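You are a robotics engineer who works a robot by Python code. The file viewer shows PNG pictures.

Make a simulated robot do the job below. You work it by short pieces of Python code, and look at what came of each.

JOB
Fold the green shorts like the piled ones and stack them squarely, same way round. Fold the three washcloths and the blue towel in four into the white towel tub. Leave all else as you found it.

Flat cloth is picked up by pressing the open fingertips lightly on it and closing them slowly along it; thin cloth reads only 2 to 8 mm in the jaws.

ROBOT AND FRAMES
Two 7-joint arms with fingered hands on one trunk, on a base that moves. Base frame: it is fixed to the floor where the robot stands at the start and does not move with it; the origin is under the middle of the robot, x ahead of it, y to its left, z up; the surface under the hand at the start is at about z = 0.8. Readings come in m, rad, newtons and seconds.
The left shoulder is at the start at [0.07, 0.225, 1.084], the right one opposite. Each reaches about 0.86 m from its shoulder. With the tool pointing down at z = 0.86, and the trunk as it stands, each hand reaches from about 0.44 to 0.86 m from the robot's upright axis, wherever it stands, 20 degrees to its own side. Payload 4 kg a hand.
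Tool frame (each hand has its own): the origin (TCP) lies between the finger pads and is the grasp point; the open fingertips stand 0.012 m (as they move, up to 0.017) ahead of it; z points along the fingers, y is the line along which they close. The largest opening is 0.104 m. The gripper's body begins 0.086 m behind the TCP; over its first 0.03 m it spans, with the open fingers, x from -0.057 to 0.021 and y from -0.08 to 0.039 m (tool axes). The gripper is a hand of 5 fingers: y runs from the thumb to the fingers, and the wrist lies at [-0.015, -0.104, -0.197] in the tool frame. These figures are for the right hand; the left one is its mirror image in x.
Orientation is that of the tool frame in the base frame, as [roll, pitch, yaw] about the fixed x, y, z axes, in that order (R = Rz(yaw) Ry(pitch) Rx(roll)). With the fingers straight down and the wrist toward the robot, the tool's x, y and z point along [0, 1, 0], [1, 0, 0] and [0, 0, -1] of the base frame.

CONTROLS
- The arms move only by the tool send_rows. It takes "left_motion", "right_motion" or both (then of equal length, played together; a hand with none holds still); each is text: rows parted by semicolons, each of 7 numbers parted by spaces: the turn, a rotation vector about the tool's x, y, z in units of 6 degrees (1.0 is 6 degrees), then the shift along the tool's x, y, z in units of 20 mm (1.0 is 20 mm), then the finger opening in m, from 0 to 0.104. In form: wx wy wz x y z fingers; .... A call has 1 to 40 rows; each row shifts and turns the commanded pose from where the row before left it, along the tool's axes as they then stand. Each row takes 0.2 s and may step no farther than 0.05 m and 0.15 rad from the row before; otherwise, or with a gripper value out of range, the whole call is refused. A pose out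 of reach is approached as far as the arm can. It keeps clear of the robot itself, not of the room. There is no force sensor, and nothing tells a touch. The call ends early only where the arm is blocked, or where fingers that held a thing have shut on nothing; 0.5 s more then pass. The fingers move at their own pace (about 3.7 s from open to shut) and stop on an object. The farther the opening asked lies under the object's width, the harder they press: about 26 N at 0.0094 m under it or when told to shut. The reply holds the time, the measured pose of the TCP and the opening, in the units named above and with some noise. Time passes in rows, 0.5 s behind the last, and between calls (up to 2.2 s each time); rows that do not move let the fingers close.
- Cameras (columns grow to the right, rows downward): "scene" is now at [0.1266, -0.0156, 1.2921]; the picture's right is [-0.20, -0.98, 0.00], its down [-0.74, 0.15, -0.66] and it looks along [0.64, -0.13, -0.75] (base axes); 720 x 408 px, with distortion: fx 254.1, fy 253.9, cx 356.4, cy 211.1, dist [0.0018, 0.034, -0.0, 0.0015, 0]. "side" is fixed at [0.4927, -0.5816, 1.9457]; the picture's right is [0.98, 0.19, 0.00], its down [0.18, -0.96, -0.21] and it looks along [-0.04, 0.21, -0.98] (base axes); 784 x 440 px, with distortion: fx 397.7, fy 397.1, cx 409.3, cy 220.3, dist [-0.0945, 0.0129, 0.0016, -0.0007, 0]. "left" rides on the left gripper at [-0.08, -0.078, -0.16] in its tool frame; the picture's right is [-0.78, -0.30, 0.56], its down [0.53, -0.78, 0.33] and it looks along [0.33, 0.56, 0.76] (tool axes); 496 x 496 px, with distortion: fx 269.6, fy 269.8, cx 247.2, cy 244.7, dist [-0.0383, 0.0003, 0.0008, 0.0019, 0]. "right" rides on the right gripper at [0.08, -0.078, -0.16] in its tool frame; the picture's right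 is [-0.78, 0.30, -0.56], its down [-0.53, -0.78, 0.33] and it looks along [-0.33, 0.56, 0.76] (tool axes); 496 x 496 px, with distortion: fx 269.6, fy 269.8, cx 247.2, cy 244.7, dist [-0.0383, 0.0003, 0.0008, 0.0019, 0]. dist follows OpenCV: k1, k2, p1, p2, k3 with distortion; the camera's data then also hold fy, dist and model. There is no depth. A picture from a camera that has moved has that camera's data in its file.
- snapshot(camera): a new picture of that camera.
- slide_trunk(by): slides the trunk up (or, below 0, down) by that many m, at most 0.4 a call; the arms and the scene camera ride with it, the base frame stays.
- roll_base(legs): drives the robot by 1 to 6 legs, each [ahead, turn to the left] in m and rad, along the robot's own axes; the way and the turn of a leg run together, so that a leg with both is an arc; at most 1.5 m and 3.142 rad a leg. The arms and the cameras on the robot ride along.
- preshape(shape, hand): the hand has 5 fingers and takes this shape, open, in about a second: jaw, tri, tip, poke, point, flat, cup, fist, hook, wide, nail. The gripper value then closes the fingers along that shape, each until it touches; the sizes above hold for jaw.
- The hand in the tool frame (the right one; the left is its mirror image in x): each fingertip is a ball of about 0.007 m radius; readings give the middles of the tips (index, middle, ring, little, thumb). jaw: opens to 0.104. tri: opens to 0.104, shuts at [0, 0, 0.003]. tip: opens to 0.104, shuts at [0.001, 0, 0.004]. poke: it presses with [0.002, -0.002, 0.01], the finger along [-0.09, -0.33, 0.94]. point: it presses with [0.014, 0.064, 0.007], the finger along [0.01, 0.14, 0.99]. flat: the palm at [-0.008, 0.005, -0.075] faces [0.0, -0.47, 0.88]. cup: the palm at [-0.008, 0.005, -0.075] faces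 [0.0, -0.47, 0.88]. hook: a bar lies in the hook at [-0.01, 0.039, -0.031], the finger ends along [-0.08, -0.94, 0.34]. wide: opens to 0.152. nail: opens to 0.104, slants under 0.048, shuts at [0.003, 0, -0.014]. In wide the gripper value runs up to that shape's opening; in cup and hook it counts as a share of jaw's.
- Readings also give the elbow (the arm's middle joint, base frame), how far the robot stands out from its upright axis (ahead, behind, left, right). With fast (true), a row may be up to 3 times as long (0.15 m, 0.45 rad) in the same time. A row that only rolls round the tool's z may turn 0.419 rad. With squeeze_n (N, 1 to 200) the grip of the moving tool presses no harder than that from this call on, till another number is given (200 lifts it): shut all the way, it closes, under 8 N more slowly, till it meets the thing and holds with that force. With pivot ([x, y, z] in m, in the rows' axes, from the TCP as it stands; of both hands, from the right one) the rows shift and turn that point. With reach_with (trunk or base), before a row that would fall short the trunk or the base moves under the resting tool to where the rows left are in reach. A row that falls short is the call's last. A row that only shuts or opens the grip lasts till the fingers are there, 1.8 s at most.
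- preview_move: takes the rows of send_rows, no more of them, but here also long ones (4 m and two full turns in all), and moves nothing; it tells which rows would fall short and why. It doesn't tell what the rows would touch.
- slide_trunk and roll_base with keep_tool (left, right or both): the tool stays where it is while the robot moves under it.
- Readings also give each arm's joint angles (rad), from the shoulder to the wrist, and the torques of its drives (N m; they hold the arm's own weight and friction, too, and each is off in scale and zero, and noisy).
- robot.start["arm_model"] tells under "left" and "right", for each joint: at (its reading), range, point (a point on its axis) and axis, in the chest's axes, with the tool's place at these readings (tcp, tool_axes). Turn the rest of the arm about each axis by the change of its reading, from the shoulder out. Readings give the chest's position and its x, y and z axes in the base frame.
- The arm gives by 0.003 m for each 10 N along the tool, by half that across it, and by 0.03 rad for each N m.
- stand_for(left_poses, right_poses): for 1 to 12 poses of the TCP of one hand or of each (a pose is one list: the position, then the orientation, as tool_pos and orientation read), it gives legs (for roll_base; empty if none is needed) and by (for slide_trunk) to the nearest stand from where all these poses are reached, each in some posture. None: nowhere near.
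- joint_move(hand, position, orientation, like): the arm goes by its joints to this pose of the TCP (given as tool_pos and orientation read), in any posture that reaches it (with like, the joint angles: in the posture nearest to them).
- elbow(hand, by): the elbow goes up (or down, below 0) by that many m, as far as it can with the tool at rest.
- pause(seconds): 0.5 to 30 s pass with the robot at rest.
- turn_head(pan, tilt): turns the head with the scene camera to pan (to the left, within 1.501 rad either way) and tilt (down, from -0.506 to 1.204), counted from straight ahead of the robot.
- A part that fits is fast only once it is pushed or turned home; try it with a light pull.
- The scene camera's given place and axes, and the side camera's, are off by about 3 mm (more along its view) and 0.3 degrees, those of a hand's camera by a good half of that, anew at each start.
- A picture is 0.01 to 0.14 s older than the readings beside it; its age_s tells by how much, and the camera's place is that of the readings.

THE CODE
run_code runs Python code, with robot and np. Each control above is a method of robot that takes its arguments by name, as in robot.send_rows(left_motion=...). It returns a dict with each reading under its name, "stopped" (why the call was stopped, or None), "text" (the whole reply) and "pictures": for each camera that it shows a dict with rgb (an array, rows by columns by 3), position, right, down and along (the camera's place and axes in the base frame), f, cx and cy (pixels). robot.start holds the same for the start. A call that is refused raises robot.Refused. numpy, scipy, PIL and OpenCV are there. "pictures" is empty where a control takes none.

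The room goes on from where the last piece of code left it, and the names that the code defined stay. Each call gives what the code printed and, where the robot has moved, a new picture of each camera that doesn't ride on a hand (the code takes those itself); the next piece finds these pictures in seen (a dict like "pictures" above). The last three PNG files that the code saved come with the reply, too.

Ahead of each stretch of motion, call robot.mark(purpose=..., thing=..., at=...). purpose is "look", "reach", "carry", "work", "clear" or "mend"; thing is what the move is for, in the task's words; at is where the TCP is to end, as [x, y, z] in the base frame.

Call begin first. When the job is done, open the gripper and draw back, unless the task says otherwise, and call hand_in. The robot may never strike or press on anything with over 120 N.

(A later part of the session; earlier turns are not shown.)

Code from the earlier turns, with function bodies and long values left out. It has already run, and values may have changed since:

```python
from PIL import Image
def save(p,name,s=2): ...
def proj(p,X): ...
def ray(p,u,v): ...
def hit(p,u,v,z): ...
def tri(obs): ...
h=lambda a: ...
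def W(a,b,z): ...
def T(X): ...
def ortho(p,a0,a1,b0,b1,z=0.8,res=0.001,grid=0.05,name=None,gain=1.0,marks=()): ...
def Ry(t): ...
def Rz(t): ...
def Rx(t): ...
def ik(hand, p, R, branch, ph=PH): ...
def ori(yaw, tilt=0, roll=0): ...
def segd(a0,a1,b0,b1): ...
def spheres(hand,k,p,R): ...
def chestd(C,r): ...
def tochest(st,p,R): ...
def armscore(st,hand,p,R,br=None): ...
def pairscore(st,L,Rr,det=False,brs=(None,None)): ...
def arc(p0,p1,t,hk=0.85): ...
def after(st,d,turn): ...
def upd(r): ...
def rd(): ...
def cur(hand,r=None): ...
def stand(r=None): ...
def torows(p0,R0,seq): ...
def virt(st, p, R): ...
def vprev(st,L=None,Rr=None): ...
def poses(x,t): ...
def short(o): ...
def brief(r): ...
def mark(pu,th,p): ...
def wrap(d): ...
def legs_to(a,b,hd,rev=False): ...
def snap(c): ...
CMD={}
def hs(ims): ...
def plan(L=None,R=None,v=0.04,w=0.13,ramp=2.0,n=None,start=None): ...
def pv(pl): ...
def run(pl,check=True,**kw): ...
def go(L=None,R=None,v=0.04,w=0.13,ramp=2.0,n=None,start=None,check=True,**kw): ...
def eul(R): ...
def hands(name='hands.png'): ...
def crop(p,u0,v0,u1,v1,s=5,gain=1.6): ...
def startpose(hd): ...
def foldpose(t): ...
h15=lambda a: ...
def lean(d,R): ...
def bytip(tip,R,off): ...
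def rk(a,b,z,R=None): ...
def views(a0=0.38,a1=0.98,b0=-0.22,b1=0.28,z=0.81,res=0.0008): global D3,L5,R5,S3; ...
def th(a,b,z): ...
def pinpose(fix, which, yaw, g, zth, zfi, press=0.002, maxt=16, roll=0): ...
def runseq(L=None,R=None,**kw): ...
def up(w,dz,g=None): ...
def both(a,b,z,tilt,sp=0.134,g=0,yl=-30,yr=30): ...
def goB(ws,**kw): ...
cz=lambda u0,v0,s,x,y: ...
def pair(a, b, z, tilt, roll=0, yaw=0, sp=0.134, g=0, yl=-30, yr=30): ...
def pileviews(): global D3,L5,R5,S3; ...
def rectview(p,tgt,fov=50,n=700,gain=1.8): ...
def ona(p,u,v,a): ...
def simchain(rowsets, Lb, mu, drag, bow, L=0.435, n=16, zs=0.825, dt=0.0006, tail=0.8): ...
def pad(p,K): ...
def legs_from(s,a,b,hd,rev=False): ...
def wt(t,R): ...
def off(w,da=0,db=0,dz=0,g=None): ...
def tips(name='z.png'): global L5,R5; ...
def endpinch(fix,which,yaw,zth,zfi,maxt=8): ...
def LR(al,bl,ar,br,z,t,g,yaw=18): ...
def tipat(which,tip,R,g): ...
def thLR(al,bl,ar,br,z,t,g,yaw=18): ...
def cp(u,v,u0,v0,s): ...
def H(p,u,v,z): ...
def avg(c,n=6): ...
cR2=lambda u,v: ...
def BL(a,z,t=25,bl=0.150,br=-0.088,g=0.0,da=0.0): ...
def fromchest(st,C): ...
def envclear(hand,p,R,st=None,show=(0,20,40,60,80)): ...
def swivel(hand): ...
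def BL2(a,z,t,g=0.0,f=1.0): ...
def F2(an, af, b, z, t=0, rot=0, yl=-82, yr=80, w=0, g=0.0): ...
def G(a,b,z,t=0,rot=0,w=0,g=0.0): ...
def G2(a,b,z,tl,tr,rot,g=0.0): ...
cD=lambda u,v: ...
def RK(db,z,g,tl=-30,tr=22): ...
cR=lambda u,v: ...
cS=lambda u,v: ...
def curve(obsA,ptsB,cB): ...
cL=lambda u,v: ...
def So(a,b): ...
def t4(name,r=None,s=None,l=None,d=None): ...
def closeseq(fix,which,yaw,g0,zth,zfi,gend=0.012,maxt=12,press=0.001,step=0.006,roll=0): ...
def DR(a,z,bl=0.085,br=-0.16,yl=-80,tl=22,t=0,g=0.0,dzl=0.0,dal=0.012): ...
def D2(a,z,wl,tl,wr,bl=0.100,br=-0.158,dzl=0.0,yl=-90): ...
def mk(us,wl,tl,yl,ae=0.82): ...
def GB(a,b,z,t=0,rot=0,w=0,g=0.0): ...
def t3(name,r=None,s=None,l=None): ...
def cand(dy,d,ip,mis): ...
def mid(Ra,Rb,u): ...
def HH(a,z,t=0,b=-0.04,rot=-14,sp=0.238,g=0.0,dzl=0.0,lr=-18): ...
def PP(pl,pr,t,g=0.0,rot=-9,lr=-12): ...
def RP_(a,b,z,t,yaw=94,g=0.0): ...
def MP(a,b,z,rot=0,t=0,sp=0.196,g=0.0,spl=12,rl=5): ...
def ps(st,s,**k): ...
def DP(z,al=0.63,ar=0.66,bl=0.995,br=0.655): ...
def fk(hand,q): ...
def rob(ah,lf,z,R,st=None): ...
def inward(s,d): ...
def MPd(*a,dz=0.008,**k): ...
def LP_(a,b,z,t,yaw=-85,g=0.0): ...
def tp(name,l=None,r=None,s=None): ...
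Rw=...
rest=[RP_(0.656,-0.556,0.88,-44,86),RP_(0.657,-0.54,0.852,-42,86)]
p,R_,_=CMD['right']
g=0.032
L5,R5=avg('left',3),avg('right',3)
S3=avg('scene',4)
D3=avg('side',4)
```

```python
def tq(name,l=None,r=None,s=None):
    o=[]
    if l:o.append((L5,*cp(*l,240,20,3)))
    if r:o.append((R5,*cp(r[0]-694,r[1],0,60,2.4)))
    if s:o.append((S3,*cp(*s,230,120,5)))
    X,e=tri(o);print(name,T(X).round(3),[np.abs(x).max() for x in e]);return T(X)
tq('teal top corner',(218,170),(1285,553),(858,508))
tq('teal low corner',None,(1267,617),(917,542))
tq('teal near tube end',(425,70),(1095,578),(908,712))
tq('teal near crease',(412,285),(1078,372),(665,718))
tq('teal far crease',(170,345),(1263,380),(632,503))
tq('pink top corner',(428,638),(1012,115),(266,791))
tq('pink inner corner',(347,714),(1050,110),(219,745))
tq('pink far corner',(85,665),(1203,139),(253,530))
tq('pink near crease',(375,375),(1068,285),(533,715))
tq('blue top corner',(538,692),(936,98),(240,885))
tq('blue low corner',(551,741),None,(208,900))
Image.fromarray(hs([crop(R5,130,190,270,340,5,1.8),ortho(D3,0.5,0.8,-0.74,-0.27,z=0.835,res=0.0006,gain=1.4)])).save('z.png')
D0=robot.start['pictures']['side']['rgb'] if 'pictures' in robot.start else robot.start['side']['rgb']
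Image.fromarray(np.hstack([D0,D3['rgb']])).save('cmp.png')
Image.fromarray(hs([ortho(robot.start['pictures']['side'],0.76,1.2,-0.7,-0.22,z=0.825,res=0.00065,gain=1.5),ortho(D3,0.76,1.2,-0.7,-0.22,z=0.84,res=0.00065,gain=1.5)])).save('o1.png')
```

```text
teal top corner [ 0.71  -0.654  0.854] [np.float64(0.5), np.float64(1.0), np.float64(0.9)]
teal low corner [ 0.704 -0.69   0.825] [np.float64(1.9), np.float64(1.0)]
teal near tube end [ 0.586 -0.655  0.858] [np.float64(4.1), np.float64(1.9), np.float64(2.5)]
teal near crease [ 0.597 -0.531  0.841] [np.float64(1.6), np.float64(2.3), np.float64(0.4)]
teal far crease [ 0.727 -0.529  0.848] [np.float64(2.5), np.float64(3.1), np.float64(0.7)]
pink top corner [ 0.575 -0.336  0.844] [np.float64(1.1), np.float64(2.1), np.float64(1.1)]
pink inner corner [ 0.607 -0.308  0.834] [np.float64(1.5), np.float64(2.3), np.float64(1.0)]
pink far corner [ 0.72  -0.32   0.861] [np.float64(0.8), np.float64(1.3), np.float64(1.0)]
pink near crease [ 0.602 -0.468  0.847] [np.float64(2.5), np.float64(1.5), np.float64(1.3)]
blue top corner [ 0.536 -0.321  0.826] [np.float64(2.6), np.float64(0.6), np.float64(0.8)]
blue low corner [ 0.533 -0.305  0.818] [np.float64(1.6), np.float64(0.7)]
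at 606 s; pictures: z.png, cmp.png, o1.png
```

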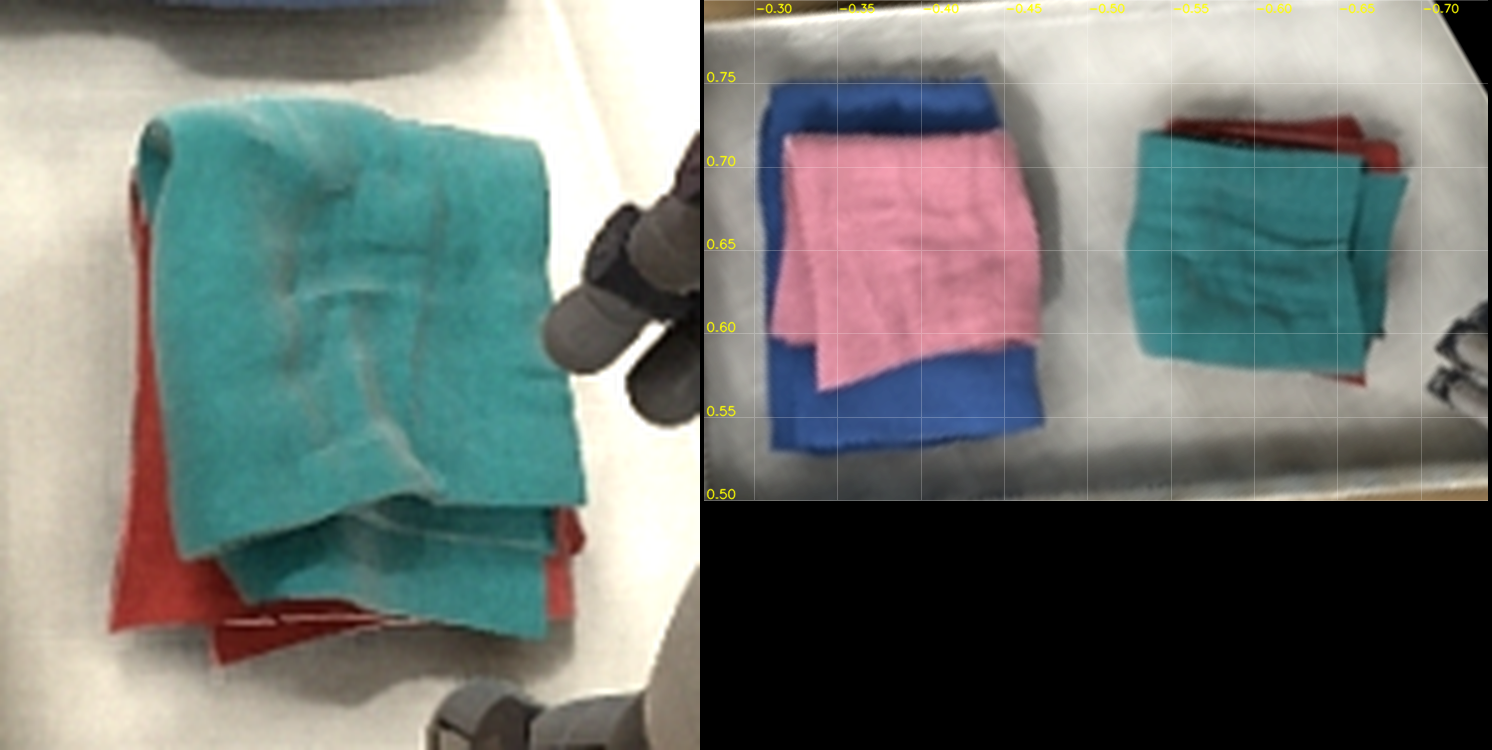

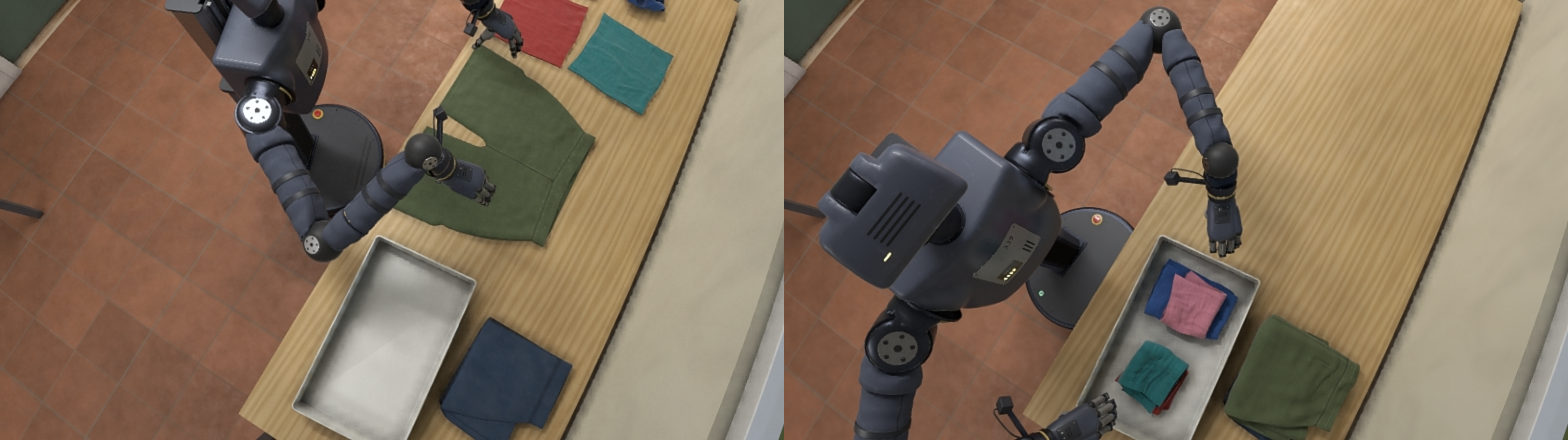

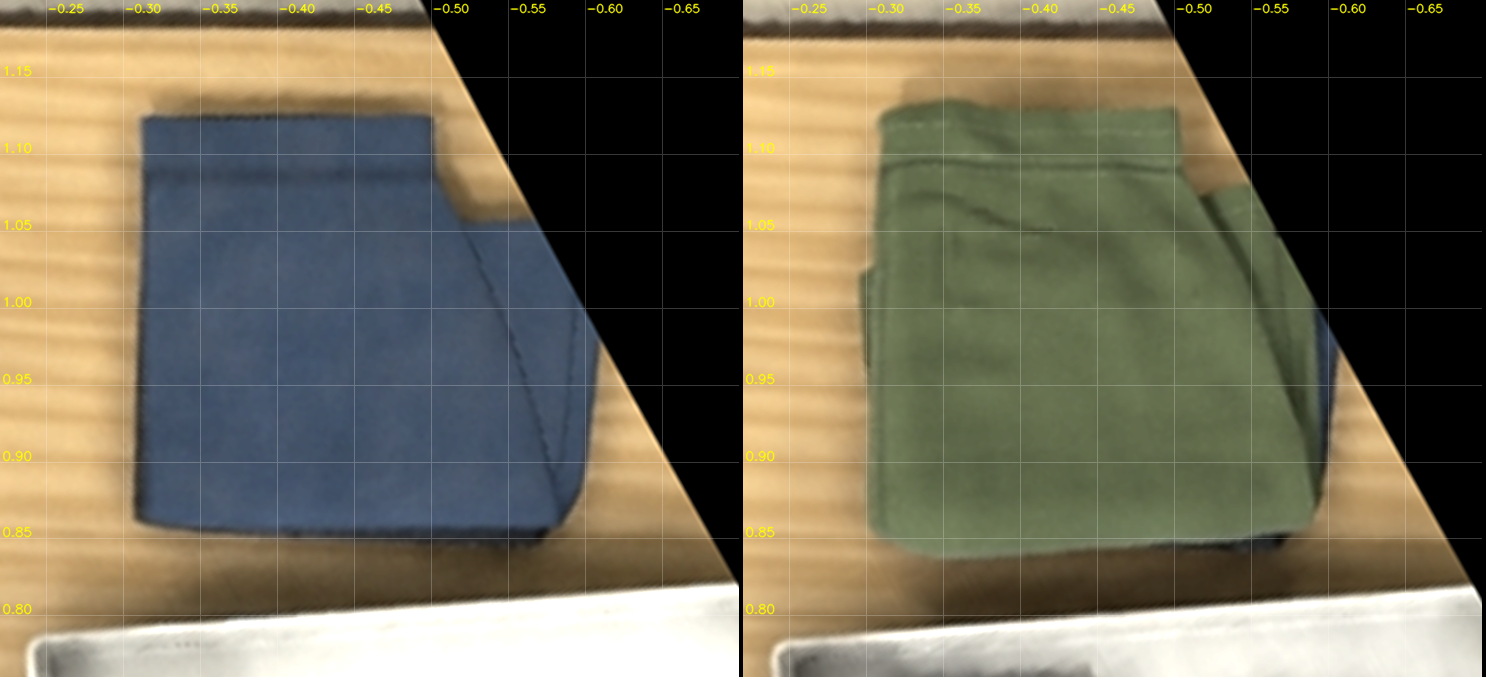

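```python
from PIL import Image
for cam in ("side","scene"):
    r = robot.snapshot(camera=cam)
    im = Image.fromarray(r["pictures"][cam]["rgb"])
    im = im.resize((im.width*2, im.height*2), Image.LANCZOS)
    im.save(f"final_{cam}.png")
im0 = Image.fromarray(robot.start["pictures"]["side"]["rgb"])
im0.resize((im0.width*2, im0.height*2), Image.LANCZOS).save("start_side.png")
print(r["text"][:1500])
```

```text
taken
at 606 s; pictures: final_side.png, final_scene.png, start_side.png
```

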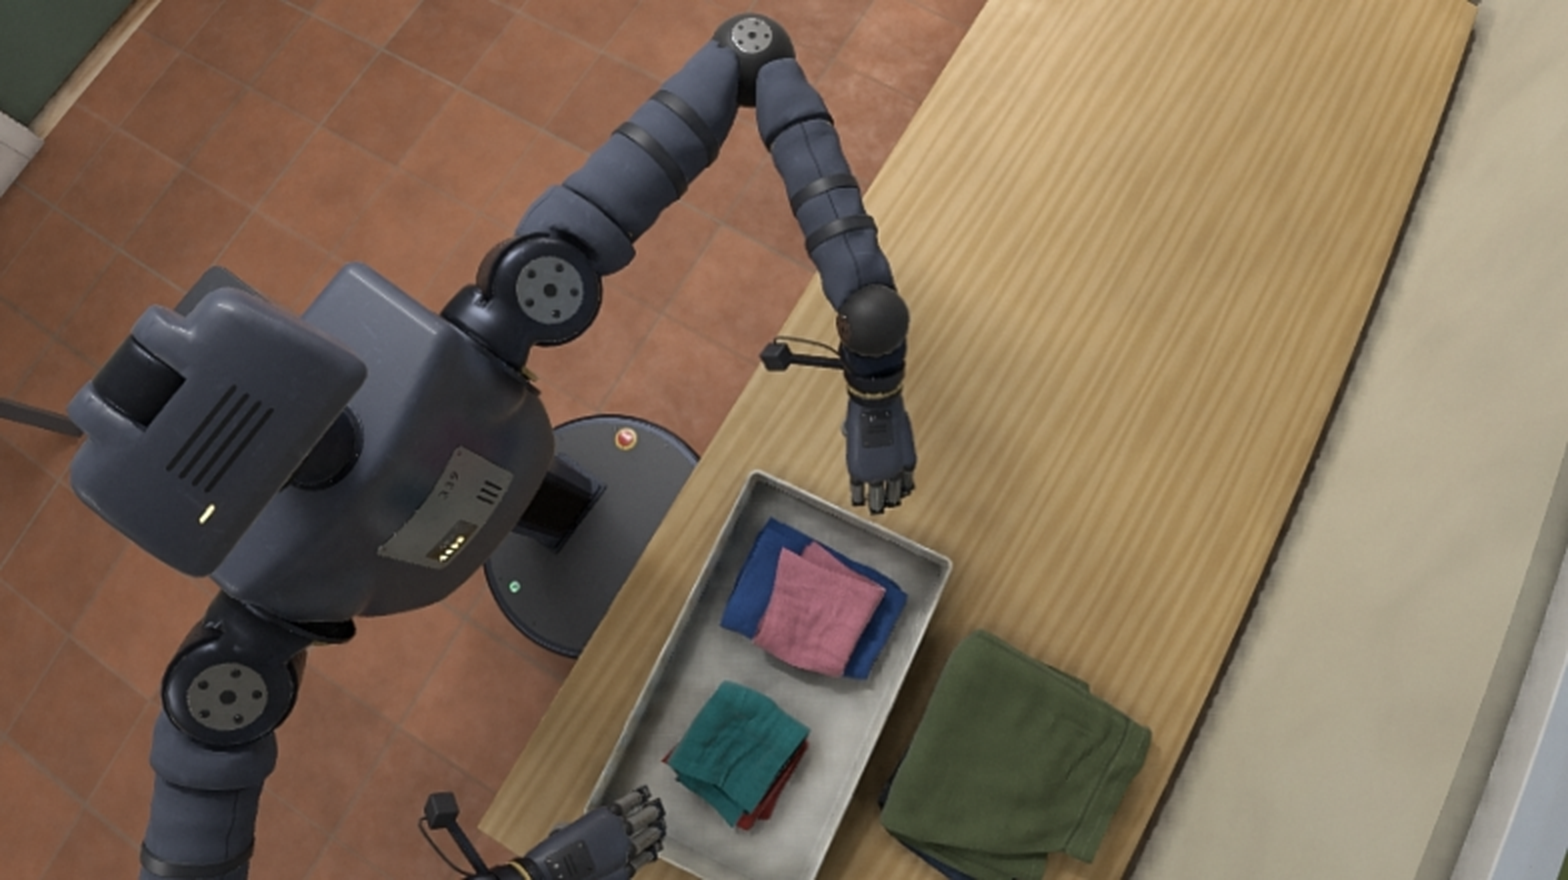

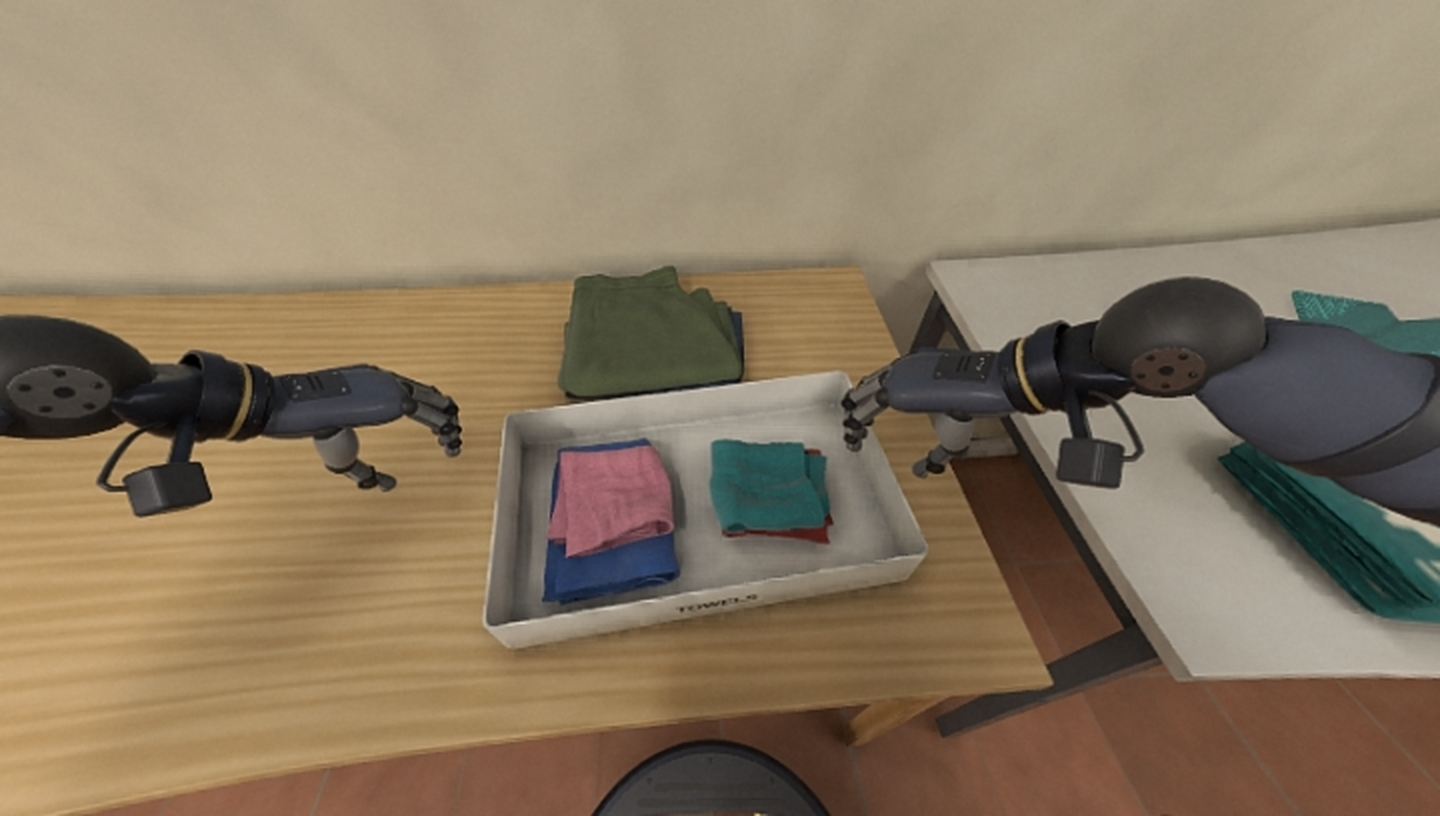

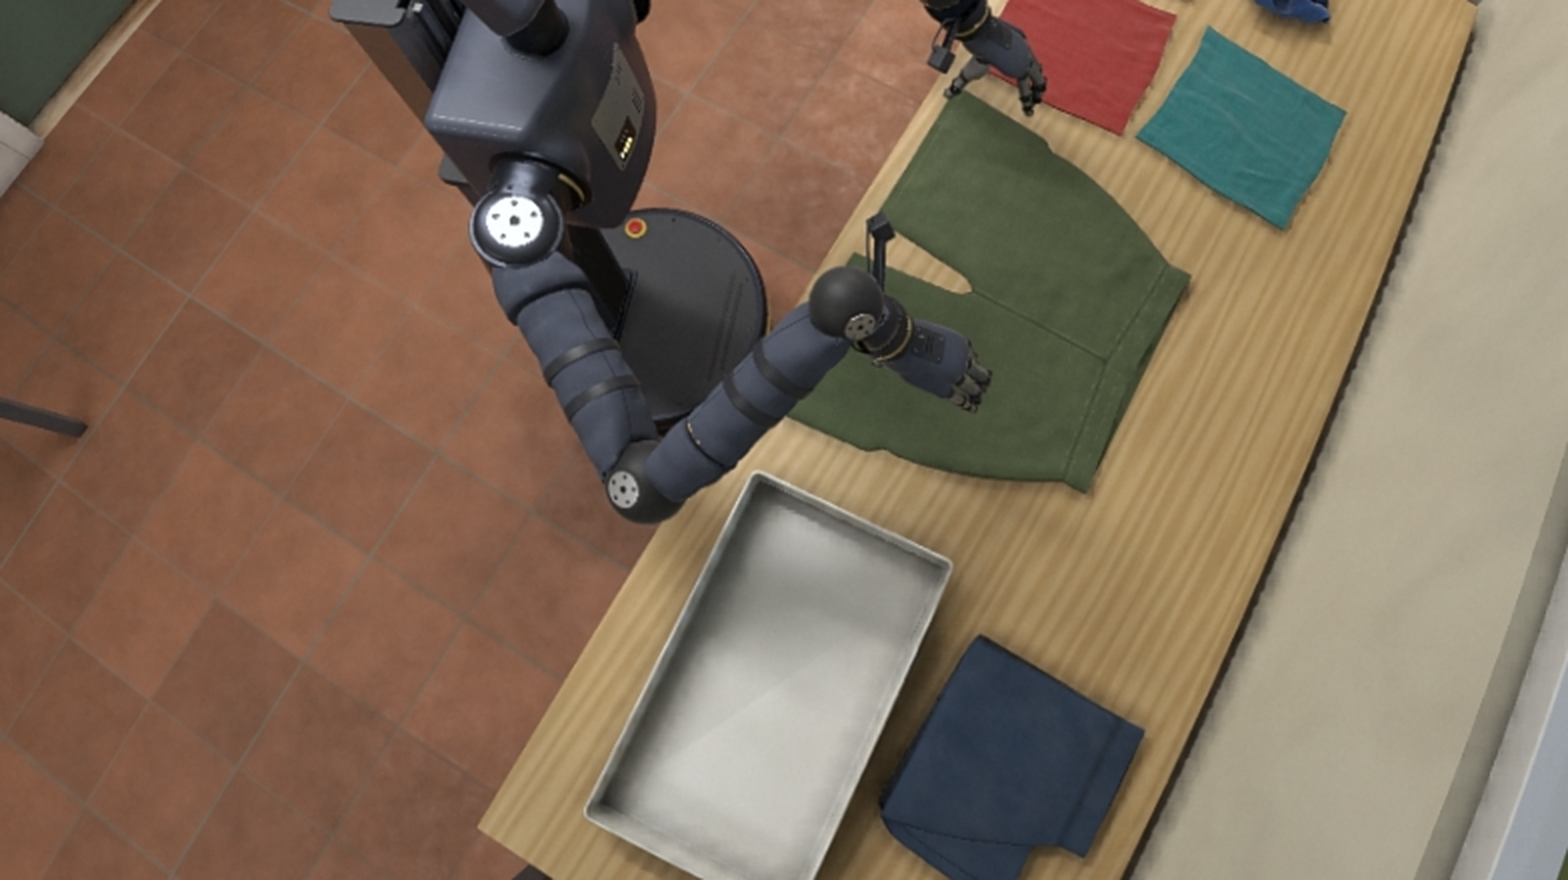

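Request:
hand_in()

```text
Handed in.
```

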